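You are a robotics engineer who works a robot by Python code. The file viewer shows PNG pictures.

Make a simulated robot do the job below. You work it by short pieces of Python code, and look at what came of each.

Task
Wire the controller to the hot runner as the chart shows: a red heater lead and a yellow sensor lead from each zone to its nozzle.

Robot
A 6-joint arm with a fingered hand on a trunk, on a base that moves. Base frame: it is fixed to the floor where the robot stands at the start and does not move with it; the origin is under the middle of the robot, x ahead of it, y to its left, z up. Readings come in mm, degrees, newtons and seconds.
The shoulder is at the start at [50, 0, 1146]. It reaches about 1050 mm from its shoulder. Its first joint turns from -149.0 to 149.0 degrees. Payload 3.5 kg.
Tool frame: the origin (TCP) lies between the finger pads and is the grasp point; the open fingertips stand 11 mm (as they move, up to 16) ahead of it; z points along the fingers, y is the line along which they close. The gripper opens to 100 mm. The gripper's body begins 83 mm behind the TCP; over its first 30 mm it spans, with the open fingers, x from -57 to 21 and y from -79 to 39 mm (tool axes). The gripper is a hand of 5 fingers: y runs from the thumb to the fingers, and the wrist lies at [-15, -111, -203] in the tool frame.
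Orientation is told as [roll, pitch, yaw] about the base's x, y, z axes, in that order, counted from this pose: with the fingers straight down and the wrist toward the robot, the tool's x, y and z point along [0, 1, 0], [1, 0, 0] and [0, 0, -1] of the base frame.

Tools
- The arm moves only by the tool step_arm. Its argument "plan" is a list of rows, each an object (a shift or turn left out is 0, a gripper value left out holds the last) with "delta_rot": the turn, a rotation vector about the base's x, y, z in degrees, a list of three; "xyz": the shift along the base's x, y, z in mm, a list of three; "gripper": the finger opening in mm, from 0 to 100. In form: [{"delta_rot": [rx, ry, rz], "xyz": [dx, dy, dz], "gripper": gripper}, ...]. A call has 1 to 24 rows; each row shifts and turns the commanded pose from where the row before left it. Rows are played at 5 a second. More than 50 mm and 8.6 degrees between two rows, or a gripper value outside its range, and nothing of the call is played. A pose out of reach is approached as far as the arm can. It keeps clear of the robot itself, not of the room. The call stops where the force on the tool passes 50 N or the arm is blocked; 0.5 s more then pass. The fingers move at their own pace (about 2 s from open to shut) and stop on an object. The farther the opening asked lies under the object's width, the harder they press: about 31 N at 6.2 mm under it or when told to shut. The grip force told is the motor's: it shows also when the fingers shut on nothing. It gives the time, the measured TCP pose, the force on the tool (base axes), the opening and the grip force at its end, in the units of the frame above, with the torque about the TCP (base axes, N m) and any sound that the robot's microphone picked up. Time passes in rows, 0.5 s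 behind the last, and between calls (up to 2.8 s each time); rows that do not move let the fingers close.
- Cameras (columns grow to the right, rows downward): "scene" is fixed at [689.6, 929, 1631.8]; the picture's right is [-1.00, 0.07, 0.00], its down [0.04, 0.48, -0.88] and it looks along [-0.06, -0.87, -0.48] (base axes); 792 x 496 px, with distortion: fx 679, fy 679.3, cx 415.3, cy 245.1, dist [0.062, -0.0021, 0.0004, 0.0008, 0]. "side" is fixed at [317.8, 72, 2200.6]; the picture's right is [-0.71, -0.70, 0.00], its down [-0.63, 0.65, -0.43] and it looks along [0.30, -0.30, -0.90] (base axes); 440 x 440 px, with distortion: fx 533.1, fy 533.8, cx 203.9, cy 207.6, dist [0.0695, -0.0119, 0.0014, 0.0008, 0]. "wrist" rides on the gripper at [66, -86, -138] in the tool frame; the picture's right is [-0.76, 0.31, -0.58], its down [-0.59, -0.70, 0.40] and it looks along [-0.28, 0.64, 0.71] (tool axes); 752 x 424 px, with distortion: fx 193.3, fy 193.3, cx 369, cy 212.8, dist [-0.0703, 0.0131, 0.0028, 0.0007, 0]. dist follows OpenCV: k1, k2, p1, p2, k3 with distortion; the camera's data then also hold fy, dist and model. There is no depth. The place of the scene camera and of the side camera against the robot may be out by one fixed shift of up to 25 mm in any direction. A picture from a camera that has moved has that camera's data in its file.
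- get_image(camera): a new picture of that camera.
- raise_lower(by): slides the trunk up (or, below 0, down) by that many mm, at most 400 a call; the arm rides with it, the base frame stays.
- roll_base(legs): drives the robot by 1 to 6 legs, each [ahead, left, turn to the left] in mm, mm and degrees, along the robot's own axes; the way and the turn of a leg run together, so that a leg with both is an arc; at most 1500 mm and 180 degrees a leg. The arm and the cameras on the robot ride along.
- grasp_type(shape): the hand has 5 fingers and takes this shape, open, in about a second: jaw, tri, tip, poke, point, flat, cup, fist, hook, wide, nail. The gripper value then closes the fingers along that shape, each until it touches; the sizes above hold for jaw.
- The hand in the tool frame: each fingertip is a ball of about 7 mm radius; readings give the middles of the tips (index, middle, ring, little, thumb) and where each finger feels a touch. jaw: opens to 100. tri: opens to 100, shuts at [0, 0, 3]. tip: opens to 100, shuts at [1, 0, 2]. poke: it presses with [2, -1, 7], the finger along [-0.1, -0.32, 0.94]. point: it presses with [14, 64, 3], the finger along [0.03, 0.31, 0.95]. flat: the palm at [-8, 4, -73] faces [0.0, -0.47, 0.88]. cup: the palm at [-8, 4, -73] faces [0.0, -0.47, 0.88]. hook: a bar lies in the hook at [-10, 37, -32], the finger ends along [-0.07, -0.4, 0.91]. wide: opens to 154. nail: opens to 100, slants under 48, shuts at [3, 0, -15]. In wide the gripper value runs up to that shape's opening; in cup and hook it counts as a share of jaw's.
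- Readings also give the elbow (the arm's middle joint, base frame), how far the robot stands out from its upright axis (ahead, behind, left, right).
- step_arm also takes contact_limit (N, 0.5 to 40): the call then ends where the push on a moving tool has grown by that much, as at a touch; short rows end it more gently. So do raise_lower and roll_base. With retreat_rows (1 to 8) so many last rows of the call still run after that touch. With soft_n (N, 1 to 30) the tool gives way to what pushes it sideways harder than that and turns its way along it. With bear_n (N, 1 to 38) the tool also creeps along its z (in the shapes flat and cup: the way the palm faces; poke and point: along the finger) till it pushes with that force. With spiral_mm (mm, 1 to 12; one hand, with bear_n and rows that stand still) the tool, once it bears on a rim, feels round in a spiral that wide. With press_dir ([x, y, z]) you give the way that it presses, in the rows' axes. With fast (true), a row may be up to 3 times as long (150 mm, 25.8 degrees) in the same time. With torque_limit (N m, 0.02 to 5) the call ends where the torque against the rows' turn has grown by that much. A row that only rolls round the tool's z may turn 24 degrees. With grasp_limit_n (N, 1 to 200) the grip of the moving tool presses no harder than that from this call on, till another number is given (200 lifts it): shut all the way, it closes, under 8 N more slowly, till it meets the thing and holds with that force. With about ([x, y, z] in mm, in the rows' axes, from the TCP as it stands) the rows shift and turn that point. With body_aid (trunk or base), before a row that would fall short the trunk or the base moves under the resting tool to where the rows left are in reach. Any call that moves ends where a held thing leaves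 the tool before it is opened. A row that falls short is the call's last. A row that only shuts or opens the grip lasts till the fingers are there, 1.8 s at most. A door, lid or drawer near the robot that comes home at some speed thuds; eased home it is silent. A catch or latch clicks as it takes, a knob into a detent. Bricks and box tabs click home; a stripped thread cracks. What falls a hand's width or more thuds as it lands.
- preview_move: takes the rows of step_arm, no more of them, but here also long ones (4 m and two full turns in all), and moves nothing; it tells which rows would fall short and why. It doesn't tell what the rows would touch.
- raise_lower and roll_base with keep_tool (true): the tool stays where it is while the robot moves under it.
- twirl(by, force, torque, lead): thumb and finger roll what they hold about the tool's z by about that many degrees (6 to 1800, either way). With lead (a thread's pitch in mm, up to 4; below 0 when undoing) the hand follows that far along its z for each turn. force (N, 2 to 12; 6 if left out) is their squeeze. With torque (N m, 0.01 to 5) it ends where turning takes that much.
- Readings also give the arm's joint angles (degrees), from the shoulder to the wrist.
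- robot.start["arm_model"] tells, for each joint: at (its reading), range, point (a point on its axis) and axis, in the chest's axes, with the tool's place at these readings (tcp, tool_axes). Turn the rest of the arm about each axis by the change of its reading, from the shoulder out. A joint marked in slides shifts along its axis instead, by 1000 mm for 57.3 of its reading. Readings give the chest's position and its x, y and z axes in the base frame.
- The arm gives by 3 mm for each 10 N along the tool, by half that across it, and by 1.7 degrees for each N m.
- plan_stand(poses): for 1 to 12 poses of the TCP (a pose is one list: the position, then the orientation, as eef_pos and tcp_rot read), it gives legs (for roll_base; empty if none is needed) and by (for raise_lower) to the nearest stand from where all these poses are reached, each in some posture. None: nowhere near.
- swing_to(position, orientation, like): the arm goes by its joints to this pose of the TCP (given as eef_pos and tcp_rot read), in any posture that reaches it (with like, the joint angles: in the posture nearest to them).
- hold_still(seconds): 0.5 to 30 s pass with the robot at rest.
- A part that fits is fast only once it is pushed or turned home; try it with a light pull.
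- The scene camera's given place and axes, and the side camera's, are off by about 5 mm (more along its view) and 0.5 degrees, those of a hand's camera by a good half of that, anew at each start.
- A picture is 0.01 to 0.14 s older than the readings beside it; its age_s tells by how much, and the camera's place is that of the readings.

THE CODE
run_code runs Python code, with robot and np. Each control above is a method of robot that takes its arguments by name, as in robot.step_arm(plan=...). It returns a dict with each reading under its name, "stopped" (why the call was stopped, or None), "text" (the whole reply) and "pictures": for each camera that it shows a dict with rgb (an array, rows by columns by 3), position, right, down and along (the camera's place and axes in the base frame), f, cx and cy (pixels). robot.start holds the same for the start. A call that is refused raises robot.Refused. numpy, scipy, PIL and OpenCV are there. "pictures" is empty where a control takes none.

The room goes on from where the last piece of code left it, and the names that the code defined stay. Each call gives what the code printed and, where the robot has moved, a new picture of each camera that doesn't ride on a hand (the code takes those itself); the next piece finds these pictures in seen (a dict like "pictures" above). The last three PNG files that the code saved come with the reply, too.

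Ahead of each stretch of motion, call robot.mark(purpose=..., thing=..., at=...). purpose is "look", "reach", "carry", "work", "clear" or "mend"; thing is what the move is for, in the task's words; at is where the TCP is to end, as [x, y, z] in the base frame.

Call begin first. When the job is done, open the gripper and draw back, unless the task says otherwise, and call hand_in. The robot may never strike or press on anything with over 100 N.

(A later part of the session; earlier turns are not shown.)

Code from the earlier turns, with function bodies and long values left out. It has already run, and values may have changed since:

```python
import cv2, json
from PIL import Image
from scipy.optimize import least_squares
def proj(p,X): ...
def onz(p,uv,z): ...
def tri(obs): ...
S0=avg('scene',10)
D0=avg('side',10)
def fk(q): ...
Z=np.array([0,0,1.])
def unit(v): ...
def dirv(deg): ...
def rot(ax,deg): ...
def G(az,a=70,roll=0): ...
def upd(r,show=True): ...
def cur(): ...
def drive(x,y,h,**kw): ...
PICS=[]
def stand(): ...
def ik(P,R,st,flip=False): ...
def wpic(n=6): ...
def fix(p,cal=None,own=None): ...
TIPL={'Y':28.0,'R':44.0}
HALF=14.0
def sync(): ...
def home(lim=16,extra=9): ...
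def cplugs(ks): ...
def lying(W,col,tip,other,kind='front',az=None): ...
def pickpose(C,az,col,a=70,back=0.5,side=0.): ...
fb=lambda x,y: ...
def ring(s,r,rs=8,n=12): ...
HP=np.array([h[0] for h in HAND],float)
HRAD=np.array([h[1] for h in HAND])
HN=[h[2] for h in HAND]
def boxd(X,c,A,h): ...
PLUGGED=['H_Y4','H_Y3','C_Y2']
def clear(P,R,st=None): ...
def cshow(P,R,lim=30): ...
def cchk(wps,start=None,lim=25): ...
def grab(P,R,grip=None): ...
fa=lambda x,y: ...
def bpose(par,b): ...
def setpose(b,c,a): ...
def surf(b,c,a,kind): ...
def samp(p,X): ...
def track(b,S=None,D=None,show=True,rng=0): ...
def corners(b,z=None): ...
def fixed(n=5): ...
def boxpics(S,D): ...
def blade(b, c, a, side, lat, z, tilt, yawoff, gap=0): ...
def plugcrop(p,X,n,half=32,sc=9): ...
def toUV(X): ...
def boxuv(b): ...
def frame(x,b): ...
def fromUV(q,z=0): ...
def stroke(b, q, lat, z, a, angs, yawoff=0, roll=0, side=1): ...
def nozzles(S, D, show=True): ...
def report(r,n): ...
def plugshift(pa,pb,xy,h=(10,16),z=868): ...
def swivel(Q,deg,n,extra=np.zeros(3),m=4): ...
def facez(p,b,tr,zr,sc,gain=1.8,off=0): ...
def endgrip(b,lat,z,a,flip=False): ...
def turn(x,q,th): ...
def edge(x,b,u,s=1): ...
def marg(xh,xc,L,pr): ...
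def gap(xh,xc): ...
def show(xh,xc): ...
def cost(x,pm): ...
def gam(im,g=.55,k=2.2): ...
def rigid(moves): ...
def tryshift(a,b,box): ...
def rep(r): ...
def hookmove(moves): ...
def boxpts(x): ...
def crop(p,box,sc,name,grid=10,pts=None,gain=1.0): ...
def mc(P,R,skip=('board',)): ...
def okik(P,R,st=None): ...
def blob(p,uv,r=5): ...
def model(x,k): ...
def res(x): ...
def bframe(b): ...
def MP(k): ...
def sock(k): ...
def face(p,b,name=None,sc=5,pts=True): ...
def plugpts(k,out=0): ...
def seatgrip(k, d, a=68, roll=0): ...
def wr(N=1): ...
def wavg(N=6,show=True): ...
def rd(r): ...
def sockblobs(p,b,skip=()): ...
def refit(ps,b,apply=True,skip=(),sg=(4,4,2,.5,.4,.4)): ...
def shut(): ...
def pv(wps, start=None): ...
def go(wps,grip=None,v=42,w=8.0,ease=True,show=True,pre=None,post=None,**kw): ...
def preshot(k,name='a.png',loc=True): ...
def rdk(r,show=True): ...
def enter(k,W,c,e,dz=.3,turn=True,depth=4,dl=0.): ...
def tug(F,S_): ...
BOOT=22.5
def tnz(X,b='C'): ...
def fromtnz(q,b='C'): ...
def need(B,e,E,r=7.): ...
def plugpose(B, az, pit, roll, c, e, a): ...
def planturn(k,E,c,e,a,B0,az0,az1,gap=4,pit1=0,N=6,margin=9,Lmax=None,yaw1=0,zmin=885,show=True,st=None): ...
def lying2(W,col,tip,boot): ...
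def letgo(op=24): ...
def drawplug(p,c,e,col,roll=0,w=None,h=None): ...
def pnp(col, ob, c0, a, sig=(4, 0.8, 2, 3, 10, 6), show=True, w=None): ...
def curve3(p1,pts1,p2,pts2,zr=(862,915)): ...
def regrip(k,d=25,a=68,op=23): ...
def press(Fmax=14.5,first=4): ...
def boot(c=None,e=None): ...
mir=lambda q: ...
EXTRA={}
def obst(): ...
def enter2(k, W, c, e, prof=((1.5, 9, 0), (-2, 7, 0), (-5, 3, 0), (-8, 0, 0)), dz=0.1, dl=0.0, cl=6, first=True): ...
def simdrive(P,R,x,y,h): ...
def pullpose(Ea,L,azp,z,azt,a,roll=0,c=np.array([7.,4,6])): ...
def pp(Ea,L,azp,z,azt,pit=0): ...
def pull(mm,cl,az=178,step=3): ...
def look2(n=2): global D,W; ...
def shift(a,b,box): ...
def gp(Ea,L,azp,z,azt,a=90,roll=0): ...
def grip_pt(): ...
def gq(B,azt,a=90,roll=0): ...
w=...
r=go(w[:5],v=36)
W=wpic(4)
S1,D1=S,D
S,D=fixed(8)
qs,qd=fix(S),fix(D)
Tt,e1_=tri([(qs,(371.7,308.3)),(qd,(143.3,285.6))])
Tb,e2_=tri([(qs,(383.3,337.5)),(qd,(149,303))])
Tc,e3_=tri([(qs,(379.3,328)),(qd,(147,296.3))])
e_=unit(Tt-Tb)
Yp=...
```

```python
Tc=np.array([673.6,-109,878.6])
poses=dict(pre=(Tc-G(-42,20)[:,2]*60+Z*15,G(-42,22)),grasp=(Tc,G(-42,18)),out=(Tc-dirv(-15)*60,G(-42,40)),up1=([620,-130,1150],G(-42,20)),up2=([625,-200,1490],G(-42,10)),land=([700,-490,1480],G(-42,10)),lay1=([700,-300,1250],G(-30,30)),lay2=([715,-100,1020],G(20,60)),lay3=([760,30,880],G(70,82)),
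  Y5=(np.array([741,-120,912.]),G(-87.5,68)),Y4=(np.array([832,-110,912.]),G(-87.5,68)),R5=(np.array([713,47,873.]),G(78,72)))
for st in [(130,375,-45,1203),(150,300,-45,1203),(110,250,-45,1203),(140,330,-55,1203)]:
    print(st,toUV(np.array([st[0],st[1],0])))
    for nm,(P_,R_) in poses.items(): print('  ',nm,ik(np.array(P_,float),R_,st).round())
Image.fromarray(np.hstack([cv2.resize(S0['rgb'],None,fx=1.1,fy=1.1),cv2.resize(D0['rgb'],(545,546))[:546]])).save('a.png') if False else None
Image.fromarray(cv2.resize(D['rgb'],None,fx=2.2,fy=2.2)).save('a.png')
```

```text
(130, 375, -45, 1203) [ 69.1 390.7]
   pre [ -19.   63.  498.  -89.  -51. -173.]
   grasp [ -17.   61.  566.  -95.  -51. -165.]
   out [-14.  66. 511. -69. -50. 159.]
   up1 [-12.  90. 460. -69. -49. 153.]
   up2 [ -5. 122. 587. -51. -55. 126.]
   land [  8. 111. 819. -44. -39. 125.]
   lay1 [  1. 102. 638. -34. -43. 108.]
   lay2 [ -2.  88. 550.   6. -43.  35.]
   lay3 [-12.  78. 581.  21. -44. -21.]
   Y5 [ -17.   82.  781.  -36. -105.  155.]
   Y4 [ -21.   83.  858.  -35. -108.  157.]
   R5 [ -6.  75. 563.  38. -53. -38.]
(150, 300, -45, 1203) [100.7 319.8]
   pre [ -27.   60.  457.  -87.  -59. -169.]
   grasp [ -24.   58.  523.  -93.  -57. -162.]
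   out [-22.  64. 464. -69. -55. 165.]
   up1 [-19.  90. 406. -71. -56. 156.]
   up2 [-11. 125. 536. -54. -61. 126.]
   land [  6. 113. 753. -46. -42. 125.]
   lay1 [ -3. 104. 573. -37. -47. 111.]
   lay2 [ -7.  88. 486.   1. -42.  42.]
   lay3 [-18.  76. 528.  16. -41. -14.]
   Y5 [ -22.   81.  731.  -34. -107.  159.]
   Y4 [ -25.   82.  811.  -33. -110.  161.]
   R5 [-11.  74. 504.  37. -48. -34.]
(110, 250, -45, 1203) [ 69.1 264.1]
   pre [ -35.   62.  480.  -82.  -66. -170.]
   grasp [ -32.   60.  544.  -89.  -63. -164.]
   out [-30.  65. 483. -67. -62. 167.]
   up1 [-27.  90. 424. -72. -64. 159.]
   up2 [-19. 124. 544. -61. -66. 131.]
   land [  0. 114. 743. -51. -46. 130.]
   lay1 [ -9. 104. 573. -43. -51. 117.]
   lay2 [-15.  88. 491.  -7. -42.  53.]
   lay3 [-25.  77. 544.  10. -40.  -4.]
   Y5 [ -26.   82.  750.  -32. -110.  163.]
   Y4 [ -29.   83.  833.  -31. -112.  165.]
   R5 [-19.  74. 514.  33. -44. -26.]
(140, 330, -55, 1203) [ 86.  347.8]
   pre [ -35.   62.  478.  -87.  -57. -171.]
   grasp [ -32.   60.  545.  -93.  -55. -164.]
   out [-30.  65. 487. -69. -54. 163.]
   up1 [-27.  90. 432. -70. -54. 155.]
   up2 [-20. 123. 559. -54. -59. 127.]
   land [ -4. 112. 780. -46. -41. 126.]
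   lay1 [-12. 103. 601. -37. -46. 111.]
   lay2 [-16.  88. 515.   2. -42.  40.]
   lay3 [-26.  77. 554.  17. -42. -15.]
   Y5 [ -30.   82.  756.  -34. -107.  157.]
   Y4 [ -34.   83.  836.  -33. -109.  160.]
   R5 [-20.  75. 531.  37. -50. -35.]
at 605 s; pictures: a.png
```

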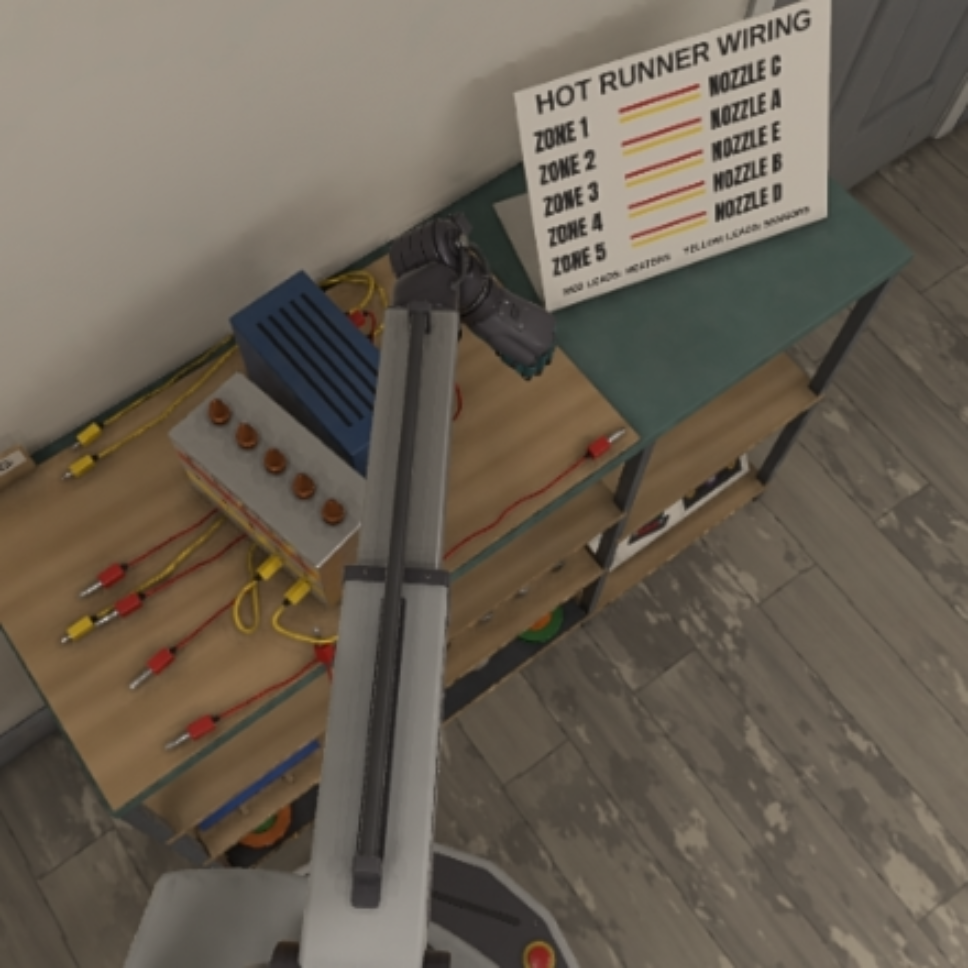

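```python
print([(j.get('range')) for j in robot.start['arm_model']['joints']] if 'joints' in robot.start['arm_model'] else robot.start['arm_model'])
Xf=np.array([-100,600,0.]);c=[]
for i,p in enumerate(PICS):
    q=fix(p);d=Xf-q['position'];
    if d@q['along']>0.45*np.linalg.norm(d):
        uv=proj(q,Xf).ravel()
        if 20<uv[0]<730 and 10<uv[1]<414 and not (uv[0]>400 and uv[1]>165): c.append((i,uv.round().tolist()))
print(c)
ring=np.array([[130+360*np.cos(a),375+360*np.sin(a),0] for a in np.radians(np.arange(0,360,10))])
ims=[crop(PICS[i],(0,0,752,424),1,None,grid=100,gain=1.3,pts=proj(fix(PICS[i]),ring)) for i,_ in (c[:1]+c[len(c)//3:len(c)//3+1]+c[2*len(c)//3:2*len(c)//3+1]+c[-1:])]
Image.fromarray(np.vstack([np.hstack(ims[:2]),np.hstack(ims[2:4])])).save('a.png')
```

```text
{'at': [-61.56, 117.21, 0.0, 14.34, -32.14, -96.3, 51.92], 'range': [[-147.0, 147.0], [38.0, 138.0], [0.0, 0.0], [0.0, 19.0], [-164.0, 164.0], [-115.0, 115.0], [-172.0, 172.0]], 'point': [[51.1, -2.0, -129.8], [51.3, -2.2, 0.2], [204.0, 279.0, 165.2], [318.5, 490.1, 289.1], [318.5, 490.1, 289.1], [361.0, 568.2, 334.9], [400.0, 568.4, 283.0]], 'axis': [[-0.0011, 0.0019, -1.0], [0.8793, -0.4762, -0.0019], [0.0, 0.0, 0.0], [0.424, 0.7811, 0.4583], [0.424, 0.7811, 0.4583], [0.6293, -0.6181, 0.4712], [0.6008, 0.0023, -0.7994]], 'slides': [False, False, False, True, False, False, False], 'tcp': [471.9, 583.8, 131.9], 'tool_axes': [[-0.0001, 1.0, 0.0029], [1.0, 0.0001, -0.0012], [-0.0012, 0.0029, -1.0]]}
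[(142, [386.0, 187.0]), (143, [387.0, 188.0]), (144, [387.0, 188.0]), (145, [387.0, 190.0]), (155, [368.0, 140.0]), (156, [368.0, 143.0]), (157, [370.0, 147.0]), (158, [372.0, 153.0]), (159, [373.0, 156.0])]
at 605 s; pictures: a.png
```

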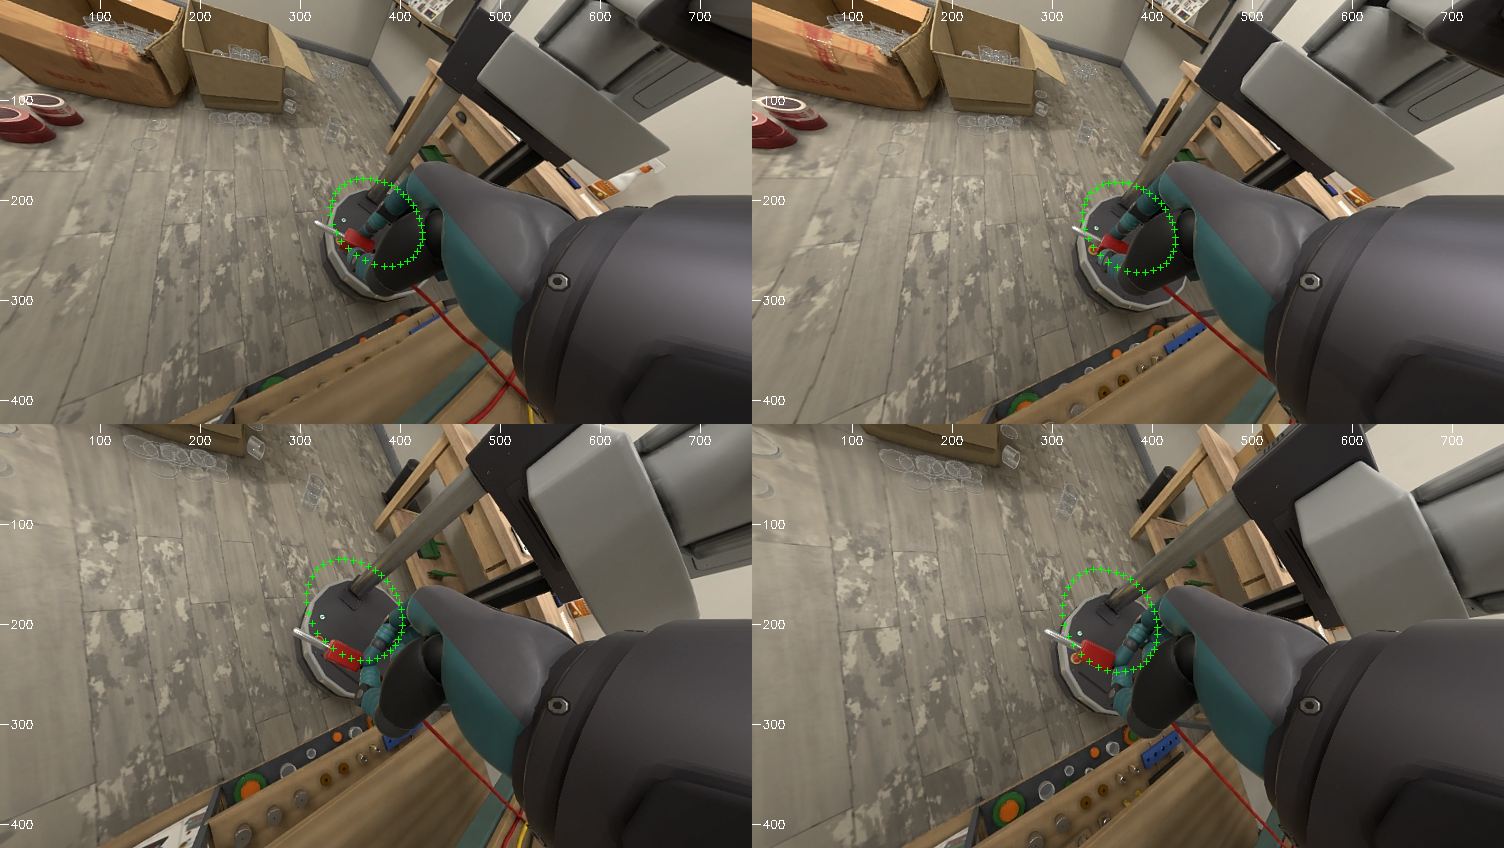

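```python
robot.mark(purpose='mend',thing='red heater lead hanging over the bench edge',at=Tc.tolist())
Pl=np.array([712,-440,1085.]);Rl=G(-47.5,52)
w=[(np.array([750,-515,975.]),G(-55,80)),(Pl,Rl)];assert cchk(w)
simdrive(Pl,Rl,125,360,-50)
r=go(w,grip=60)
r=upd(robot.grasp_type(shape='tip'));sync()
r=drive(125,360,-50);sync()
W=wpic();S,D=fixed(6)
Image.fromarray(crop(W,(150,100,550,400),3.4,None,grid=20,gain=1.4,pts=proj(fix(W),np.array([Tt,Tb])))).save('a.png')
```

```text
rows 7 ok min [-15.7  83.6 509.  -42.8 -90.4 101. ] max [-13.6  93.6 759.7 -36.5 -63.7 112.9]
clearance {}
end [ 624. -136. 1085.] az -35.0 {}
t 607.2 pos [711.1, -439.8, 1086.7] rpy [38.0, 0.0, -137.6] F [0.1, -0.3, -0.9] w 59.8 0.1 q [-15.5, 93.6, 0.0, 1.8, -42.7, -63.6, 112.8]  
    joints allow a turn about the tool's z of: [90.0, -10.0] | stops so far: 1, the hardest at 51 N
t 608.1 pos [711.3, -439.3, 1087.0] rpy [37.8, -0.1, -137.6] F [-0.1, -0.1, 0.1] w 98.2 0.1 q [-15.5, 93.7, 0.0, 1.8, -42.7, -63.8, 112.8]  
    stops so far: 1, the hardest at 51 N
t 610.2 pos [626.3, -137.9, 1084.5] rpy [38.0, -0.1, -125.2] F [0.0, 0.5, -1.0] w 99.8 0.0 q [-15.4, 93.6, 0.0, 1.9, -42.7, -63.7, 112.8]  
    stops so far: 1, the hardest at 51 N
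base (125.6, 361.6, -49.985358633656524, 1204.6)
at 611 s; pictures: scene, side, a.png
```

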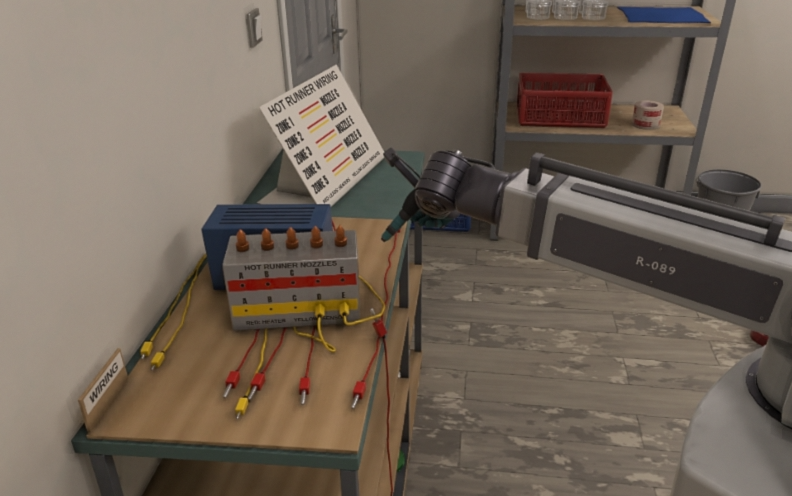

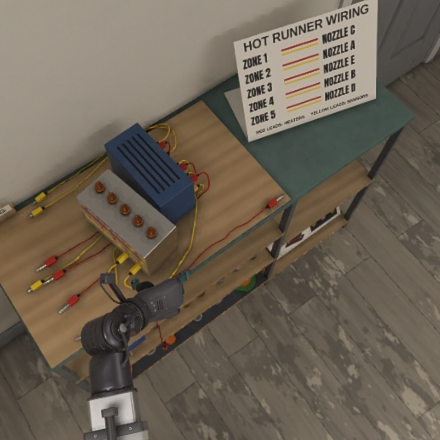

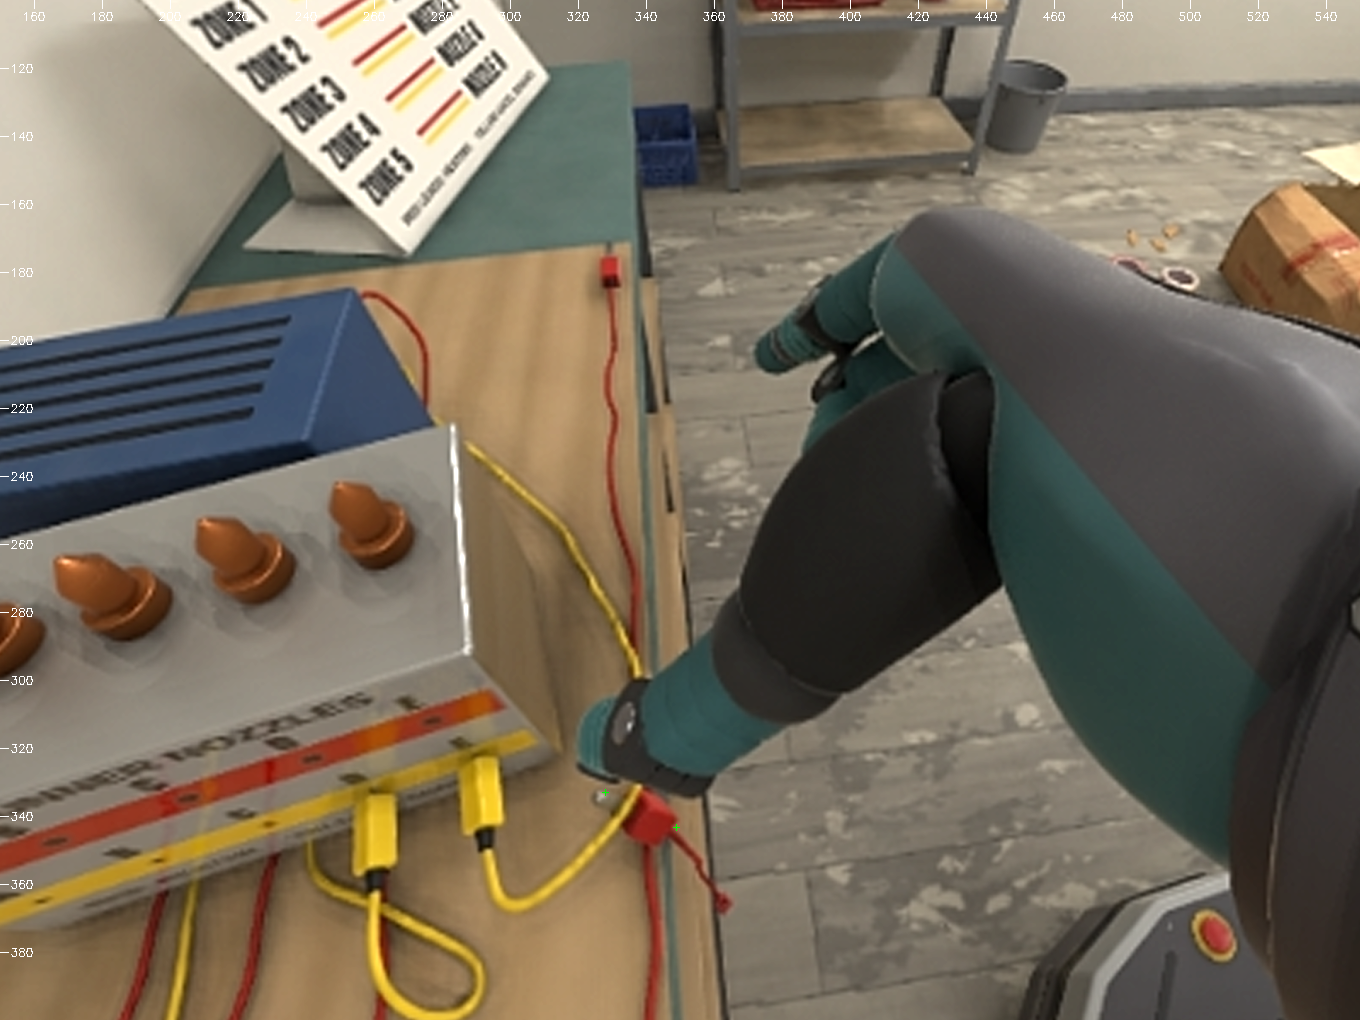

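```python
print(cur())
print(stand())
print(EXTRA.keys())
print(PLUGGED)
```

```text
(array([ 626.3, -137.9, 1084.5]), array([[ 0.6, -0.6,  0.5],
       [-0.5, -0.8, -0.4],
       [ 0.6,  0. , -0.8]]))
(125.6, 361.6, -49.985358633656524, 1204.6)
dict_keys(['loopR3', 'loopR2', 'loopR1'])
['H_Y4', 'H_Y3', 'C_Y2', 'C_Y4', 'C_Y3', 'C_Y0', 'C_Y1', 'C_R0', 'C_R1', 'C_R3']
at 611 s; pictures: none, as the robot has not moved
```

```python
from PIL import Image
W=wpic();S,D=fixed()
Image.fromarray(np.clip(W['rgb'],0,255).astype('uint8')).resize((1504,848),Image.LANCZOS).save('a.png')
Image.fromarray(np.clip(S['rgb'],0,255).astype('uint8')).resize((1584,992),Image.LANCZOS).save('b.png')
Image.fromarray(np.clip(D['rgb'],0,255).astype('uint8')).resize((1320,1320),Image.LANCZOS).save('c.png')
print(Tc,Tt,Tb,TIPL,HALF,BOOT)
```

```text
[ 673.6 -109.   878.6] [ 687.3 -115.5  919.5] [ 664.7 -103.8  859.4] {'Y': 28.0, 'R': 44.0} 14.0 22.5
at 611 s; pictures: a.png, b.png, c.png
```

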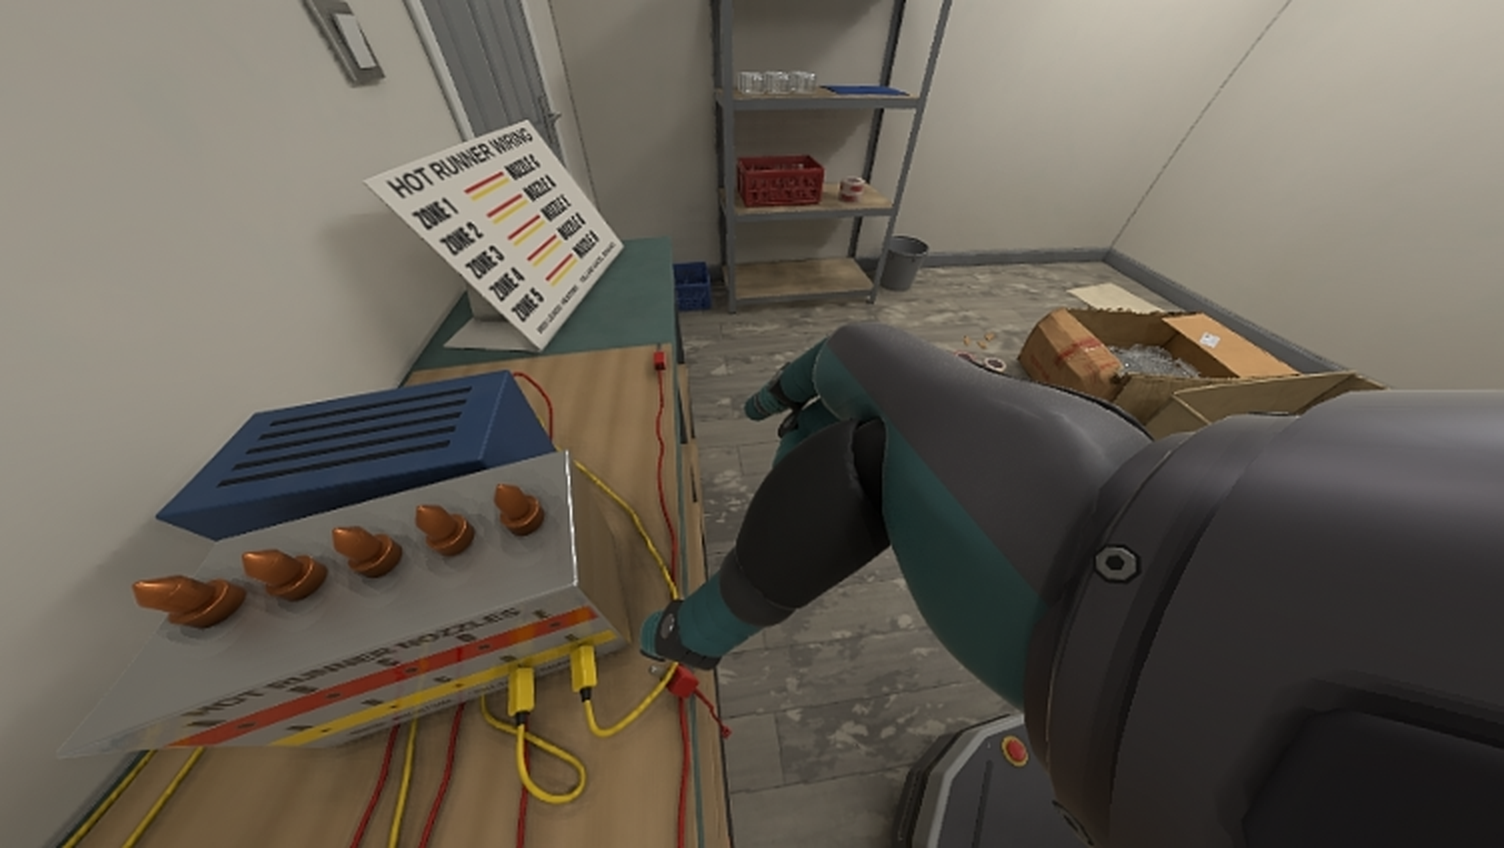

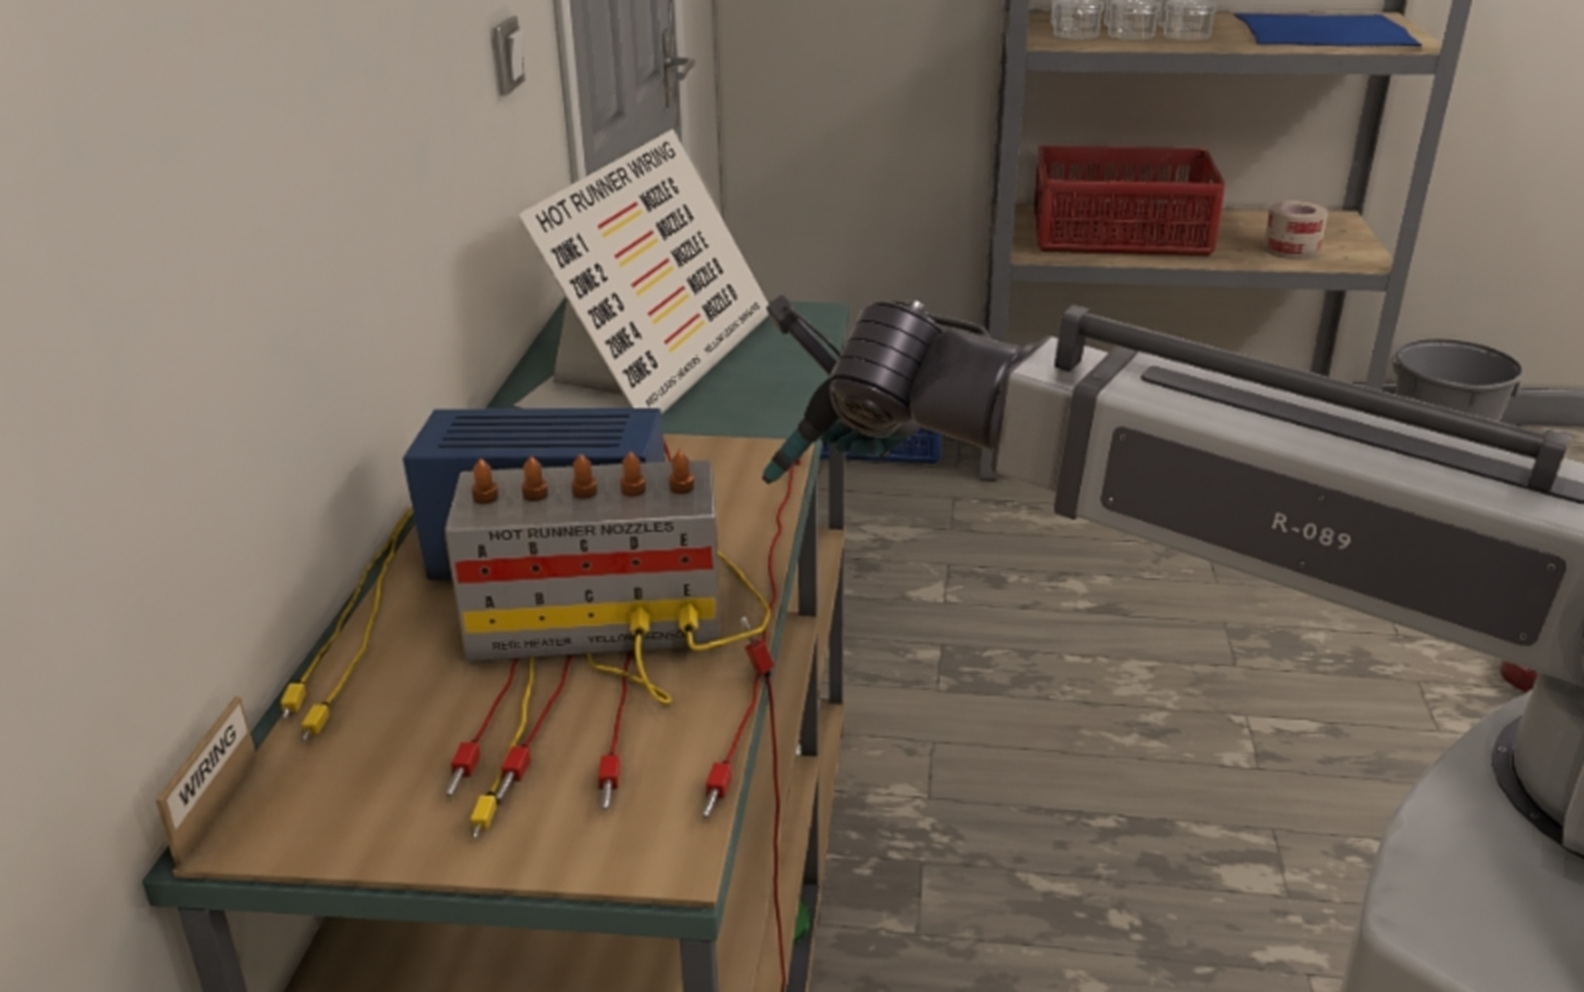

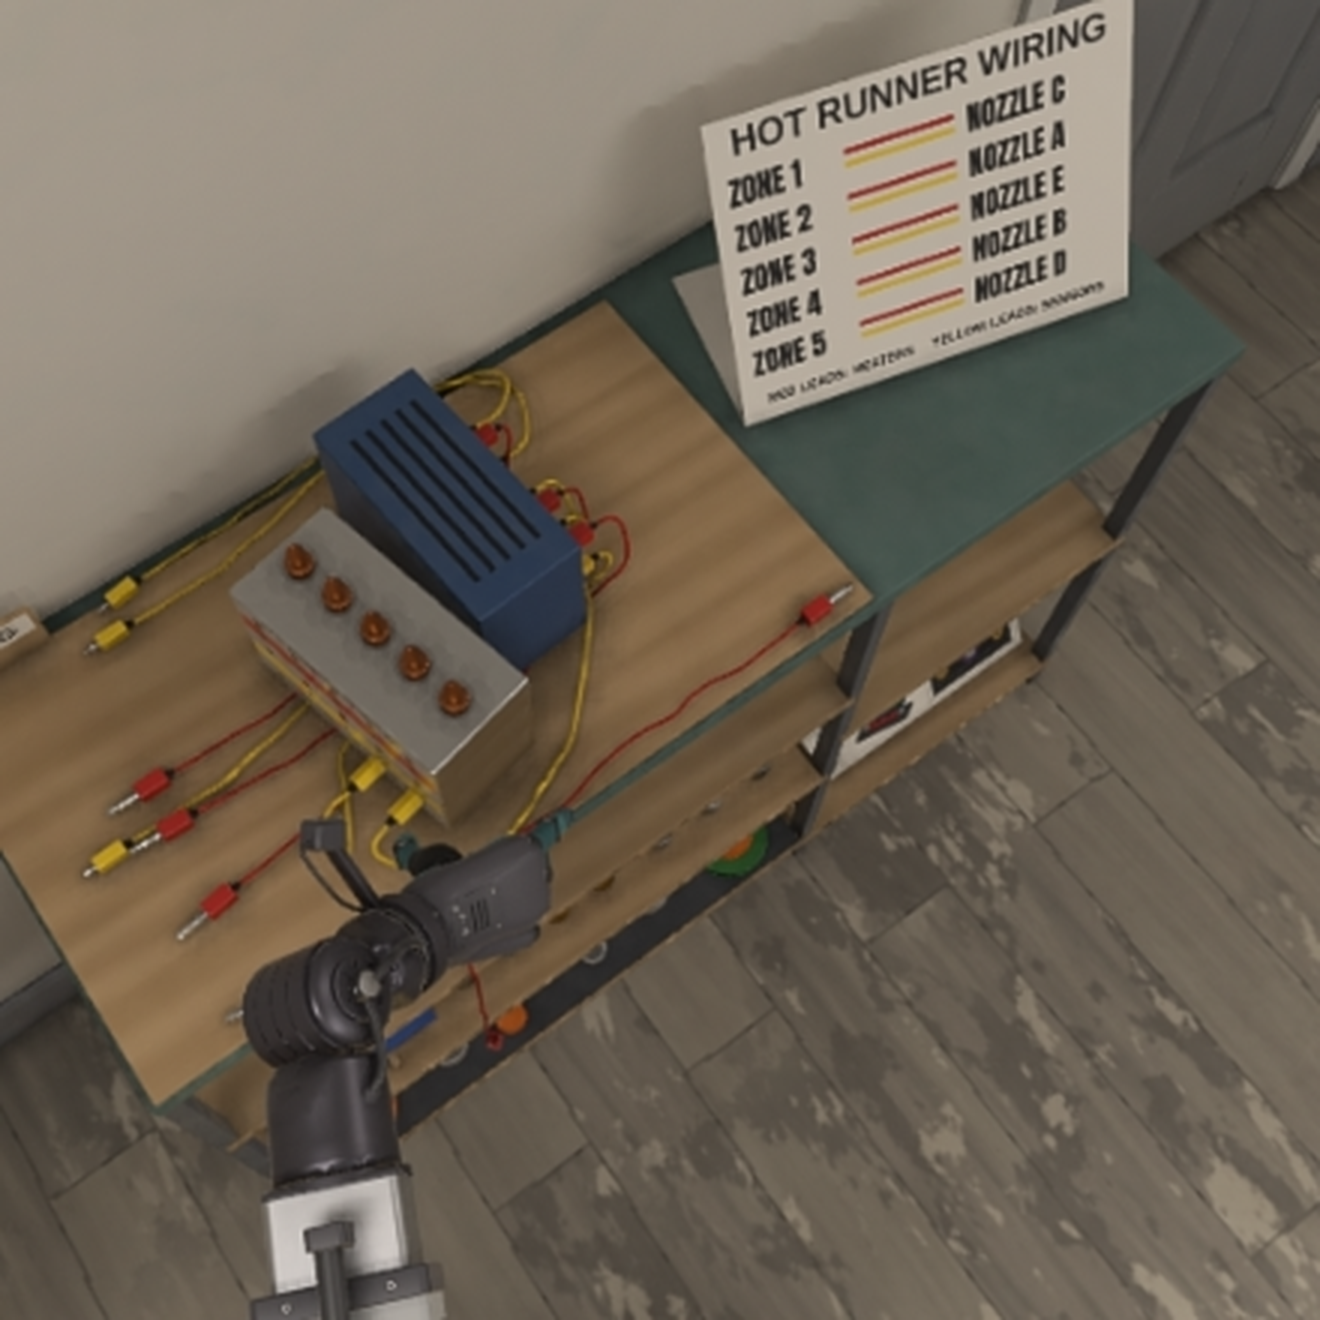

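```python
crop(W,(310,315,380,385),14,'a.png',pts=proj(fix(W),np.array([Tc,Tt,Tb])),gain=1.6)
crop(S,(355,295,405,355),16,'b.png',pts=proj(fix(S),np.array([Tc,Tt,Tb])),gain=1.6)
print(HP.shape,HN,HRAD)
print(np.round(HP))
```

```text
(71, 3) ['kn', 'kn', 'kn', 'kn', 'palm', 'palm', 'palm', 'heel', 'heel', 'thumb', 'thumb', 'thumb', 'thumb', 'pip', 'pip', 'pip', 'pip', 'curl', 'curl', 'curl', 'cam', 'cam', 'j6', 'wrist', 'wrist', 'wrist', 'wrist', 'wrist', 'wrist', 'wrist', 'wrist', 'wrist', 'wrist', 'wrist', 'wrist', 'wrist', 'wrist', 'wrist', 'wrist', 'wrist', 'wrist', 'wrist', 'wrist', 'wrist', 'wrist', 'wrist', 'wrist', 'wrist', 'wrist', 'wrist', 'wrist', 'wrist', 'wrist', 'wrist', 'wrist', 'wrist', 'wrist', 'wrist', 'wrist', 'wrist', 'wrist', 'wrist', 'wrist', 'wrist', 'wrist', 'wrist', 'wrist', 'wrist', 'wrist', 'wrist', 'wrist'] [11.  11.  11.  11.  17.  17.  18.  20.  20.  17.  15.  12.  10.5  9.   9.   9.   9.   7.5  7.5  7.5 19.  10.  48.   8.   8.   8.   8.   8.   8.
  8.   8.   8.   8.   8.   8.   8.   8.   8.   8.   8.   8.   8.   8.   8.   8.   8.   8.   8.   8.   8.   8.   8.   8.   8.   8.   8.   8.   8.
  8.   8.   8.   8.   8.   8.   8.   8.   8.   8.   8.   8.   8. ]
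[[  13.   28.  -66.]
 [  -7.   28.  -70.]
 [ -27.   26.  -70.]
 [ -47.   22.  -72.]
 [   6.   -5.  -92.]
 [ -41.   -5.  -92.]
 [ -18.   -5.  -92.]
 [   0.  -35. -112.]
 [ -34.  -35. -112.]
 [   6.  -35.  -80.]
 [   4.  -35.  -60.]
 [   3.  -34.  -42.]
 [   1.  -26.  -15.]
 [   7.   30.  -30.]
 [  -8.   30.  -28.]
 [ -26.   28.  -32.]
 [ -44.   24.  -42.]
 [  -9.  -11.  -32.]
 [ -23.  -17.  -41.]
 [ -33.  -17.  -49.]
 [  69.  -93. -146.]
 [  40.  -90. -152.]
 [ -15. -111. -203.]
 [  12.  -54. -127.]
 [   8.  -43. -135.]
 [  -1.  -35. -141.]
 [ -15.  -33. -143.]
 [ -28.  -35. -141.]
 [ -38.  -43. -135.]
 [ -42.  -54. -127.]
 [ -38.  -65. -119.]
 [ -29.  -73. -113.]
 [ -15.  -76. -111.]
 [  -1.  -73. -113.]
 [   8.  -65. -119.]
 [  13.  -64. -141.]
 [   9.  -53. -149.]
 [  -1.  -45. -155.]
 [ -15.  -42. -157.]
 [ -29.  -45. -155.]
 [ -39.  -53. -149.]
 [ -43.  -64. -141.]
 [ -39.  -76. -132.]
 [ -29.  -84. -126.]
 [ -15.  -87. -124.]
 [  -1.  -84. -126.]
 [   9.  -76. -132.]
 [  15.  -75. -155.]
 [  11.  -63. -164.]
 [   0.  -54. -171.]
 [ -15.  -51. -173.]
 [ -30.  -54. -171.]
 [ -41.  -63. -164.]
 [ -45.  -75. -155.]
 [ -41.  -87. -146.]
 [ -30.  -96. -139.]
 [ -15.  -99. -137.]
 [   0.  -96. -139.]
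 [  11.  -87. -146.]
 [  15.  -87. -171.]
 [  11.  -75. -180.]
 [   0.  -66. -187.]
 [ -15.  -63. -189.]
 [ -30.  -66. -187.]
 [ -41.  -75. -180.]
 [ -45.  -87. -171.]
 [ -41.  -99. -162.]
 [ -30. -108. -155.]
 [ -15. -111. -153.]
 [   0. -108. -155.]
 [  11.  -99. -162.]]
at 611 s; pictures: a.png, b.png
```

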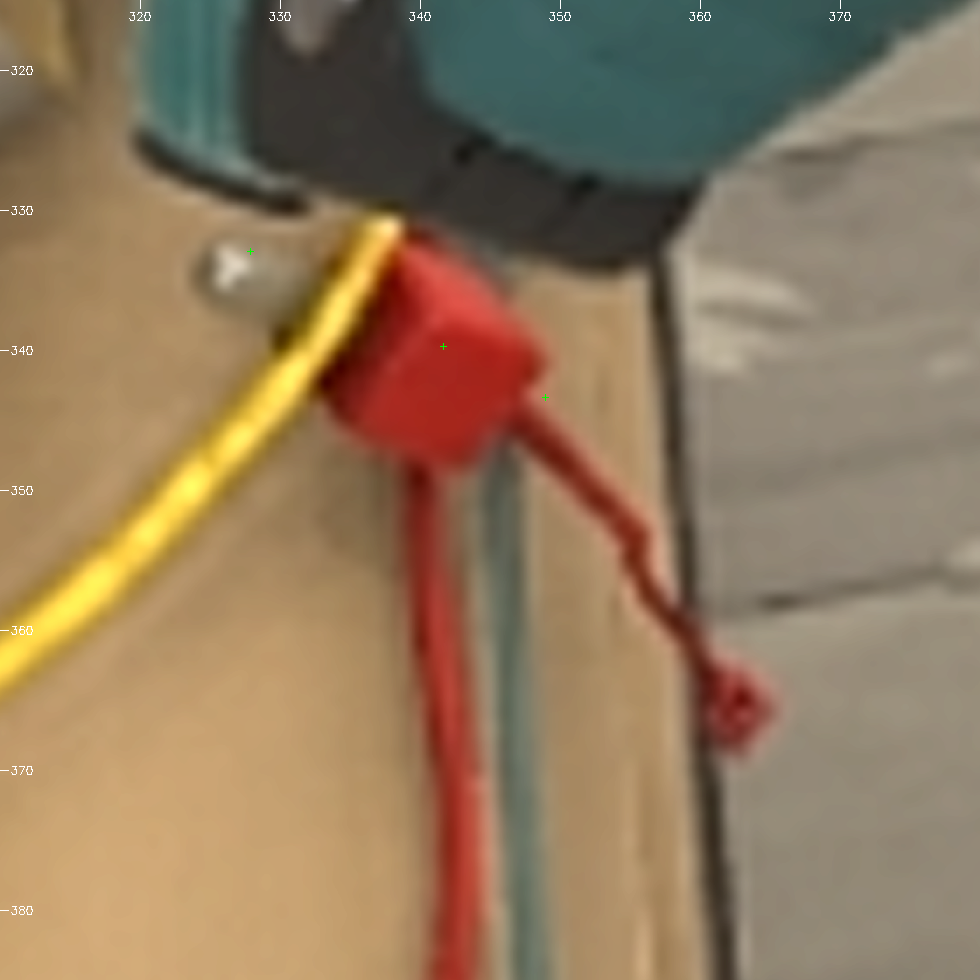

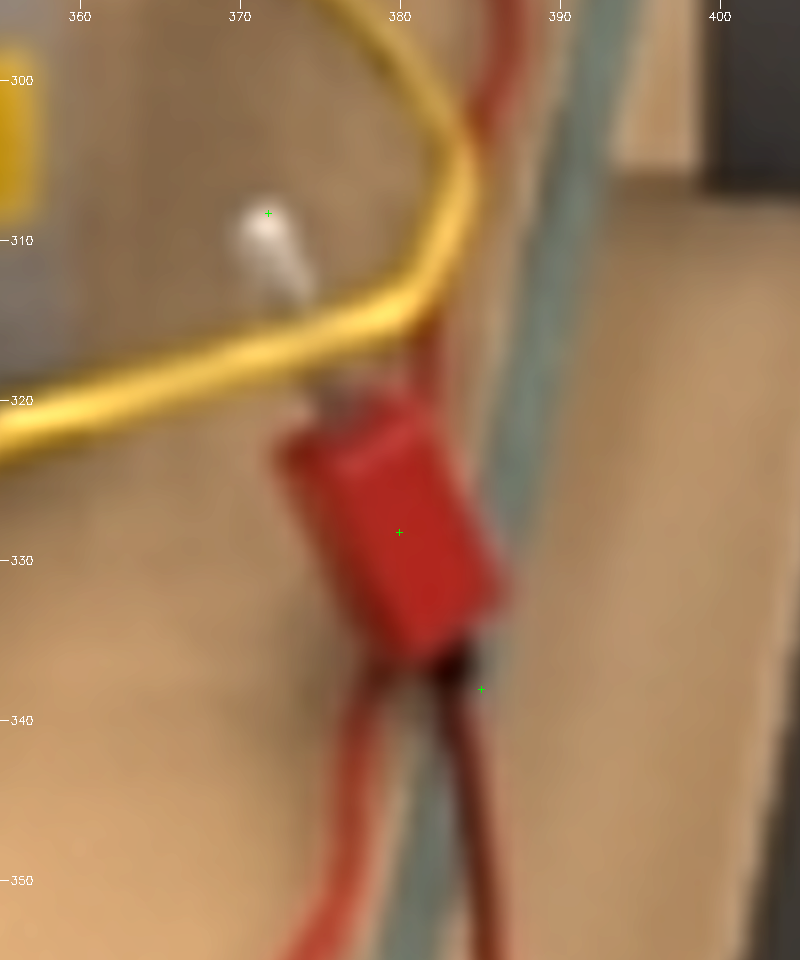

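```python
Wq,Sq=fix(W),fix(S)
def plugmodel(c,az,pit,rl,w=16.5):
    e=dirv(az)*np.cos(np.radians(pit))+Z*np.sin(np.radians(pit));y=np.cross(dirv(az),Z);up=np.cross(y,e);M=rot(e,rl);y,up=M@y,M@up
    pts=np.array([c+e*HALF*i+y*w/2*j+up*w/2*l for i in (1,-1) for j in (1,-1) for l in (1,-1)]+[c+e*44,c+e*14,c-e*22.5]);return pts,e,y,up
# y = right (index side); order: front right top, front right low, front left top, front left low, rear ...
obW={0:(343.4,336.8),2:(337.5,345.9),4:(348.8,340.7),6:(342.5,349.4),8:(326.3,334.0)}
obS={8:(371.6,308.6),3:(372.0,323.0),7:(380.5,336.0),6:(386.8,332.0),2:(381.0,320.0)}
def res(x):
    pts,*_=plugmodel(x[:3],*x[3:6]);a=proj(Wq,pts);b=proj(Sq,pts)
    return np.r_[np.concatenate([a[i]-np.array(p)+np.array([0.0,0.0]) for i,p in obW.items()]),np.concatenate([b[i]-np.array(p) for i,p in obS.items()])]
so=least_squares(res,np.r_[Tc,-30,65,0]);print(so.x,so.fun)
pts,e,y,up=plugmodel(so.x[:3],*so.x[3:6]);print(e,y,up)
crop(W,(310,315,380,385),14,'a.png',pts=proj(Wq,pts),gain=1.6)
crop(S,(355,295,405,355),16,'b.png',pts=proj(Sq,pts),gain=1.6)
st=stand()
for az in (-20,-30,-40,-50):
    for a in (20,30,40,50):
        print(az,a,ik(Tc,G(az,a),st).round())
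```

```text
[ 673.8 -106.   886.3  -24.    68.   -11.8] [-0.1 -2.1  1.6  1.   2.8 -2.   5.4  0.9 -0.1  0.3 -0.8 -2.8 -0.9 -0.9 -3.7 -1.3 -3.3  2.7 -3.2  2. ]
[ 0.3 -0.2  0.9] [-0.6 -0.8  0.1] [-0.7  0.6  0.4]
-20 20 [ -15.   59.  527. -119.  -27. -154.]
-20 30 [-16.  63. 521. -93. -24. 175.]
-20 40 [-16.  67. 524. -68. -28. 145.]
-20 50 [-17.  70. 535. -52. -36. 125.]
-30 20 [ -20.   60.  539. -103.  -38. -164.]
-30 30 [-20.  64. 535. -85. -37. 174.]
-30 40 [-20.  67. 539. -68. -40. 152.]
-30 50 [-20.  71. 551. -56. -47. 135.]
-40 20 [ -23.   61.  560.  -93.  -50. -168.]
-40 30 [-23.  65. 555. -80. -49. 175.]
-40 40 [-23.  68. 559. -67. -52. 157.]
-40 50 [-22.  72. 572. -56. -57. 142.]
-50 20 [ -26.   62.  586.  -86.  -61. -169.]
-50 30 [-26.  66. 582. -76. -61. 176.]
-50 40 [-25.  69. 585. -65. -62. 162.]
-50 50 [-24.  72. 596. -56. -67. 149.]
at 611 s; pictures: a.png, b.png
```

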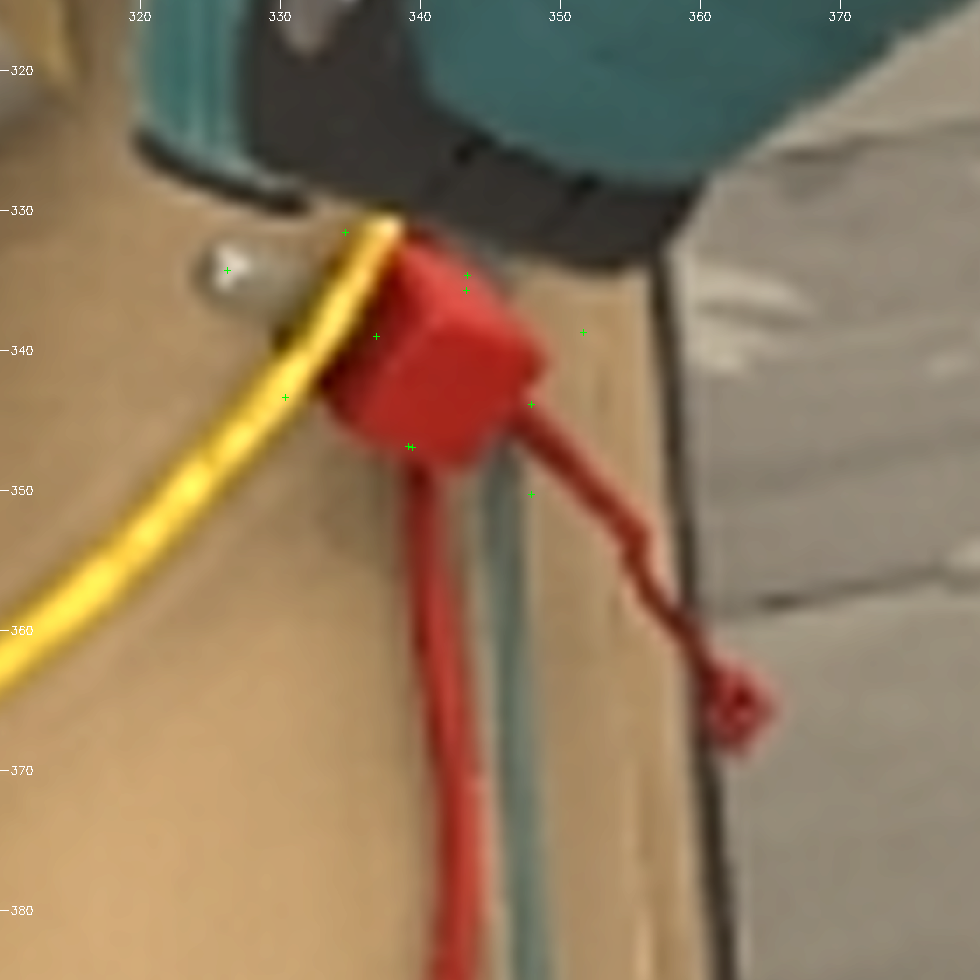

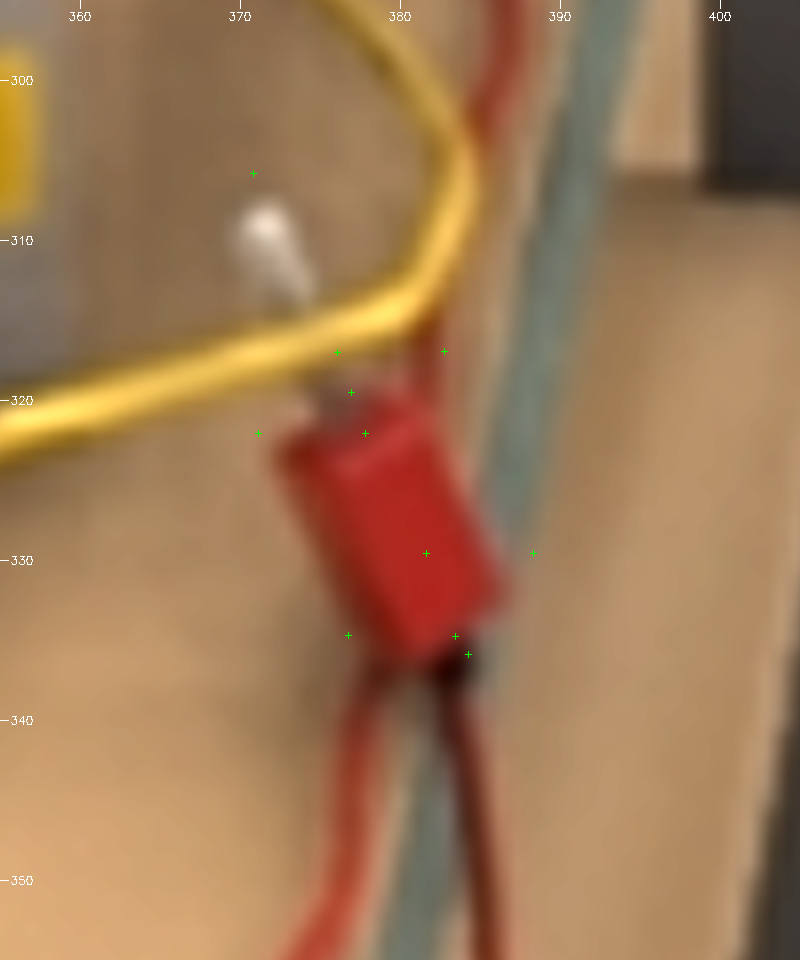

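```python
obS={8:(371.6,308.6),3:(372.0,323.0),6:(380.8,336.0),4:(386.8,332.0),0:(381.5,320.6),2:(376,324.5)}
obW={0:(343.4,336.8),2:(337.5,345.9),4:(348.8,340.7),6:(342.5,349.4),8:(326.3,334.0),3:(332.5,343.0),1:(338.5,331)}
def res(x):
    pts,*_=plugmodel(x[:3],*x[3:6],w=x[6]);a=proj(Wq,pts);b=proj(Sq,pts)
    return np.r_[np.concatenate([a[i]-np.array(p) for i,p in obW.items()]),np.concatenate([b[i]-np.array(p) for i,p in obS.items()])]
so=least_squares(res,np.r_[Tc,-30,65,0,15]);print(so.x,so.fun)
pts,e,y,up=plugmodel(so.x[:3],*so.x[3:6],w=so.x[6]);print(e.round(2).tolist(),y.round(2).tolist(),up.round(2).tolist(),pts[8:])
print('pinch az',np.degrees(np.arctan2(y[1],y[0]))+90)
crop(W,(310,315,380,385),14,'a.png',pts=proj(Wq,pts),gain=1.6)
crop(S,(355,295,405,355),16,'b.png',pts=proj(Sq,pts),gain=1.6)
```

```text
[ 675.2 -107.6  880.7  -22.5   72.4  -29.    13.7] [-0.7  0.5 -0.2  0.2  1.   0.2  2.3 -0.2  1.4  0.6 -1.5 -2.4 -2.1  1.   0.1 -0.8 -0.2 -0.4  0.   0.9 -0.5  0.9  0.2 -0.3  0.1 -0.3]
[0.28, -0.12, 0.95] [-0.76, -0.63, 0.15] [-0.59, 0.77, 0.26] [[ 687.5 -112.7  922.6]
 [ 679.1 -109.2  894. ]
 [ 668.9 -105.   859.2]]
pinch az -50.3051744664312
at 611 s; pictures: a.png, b.png
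```

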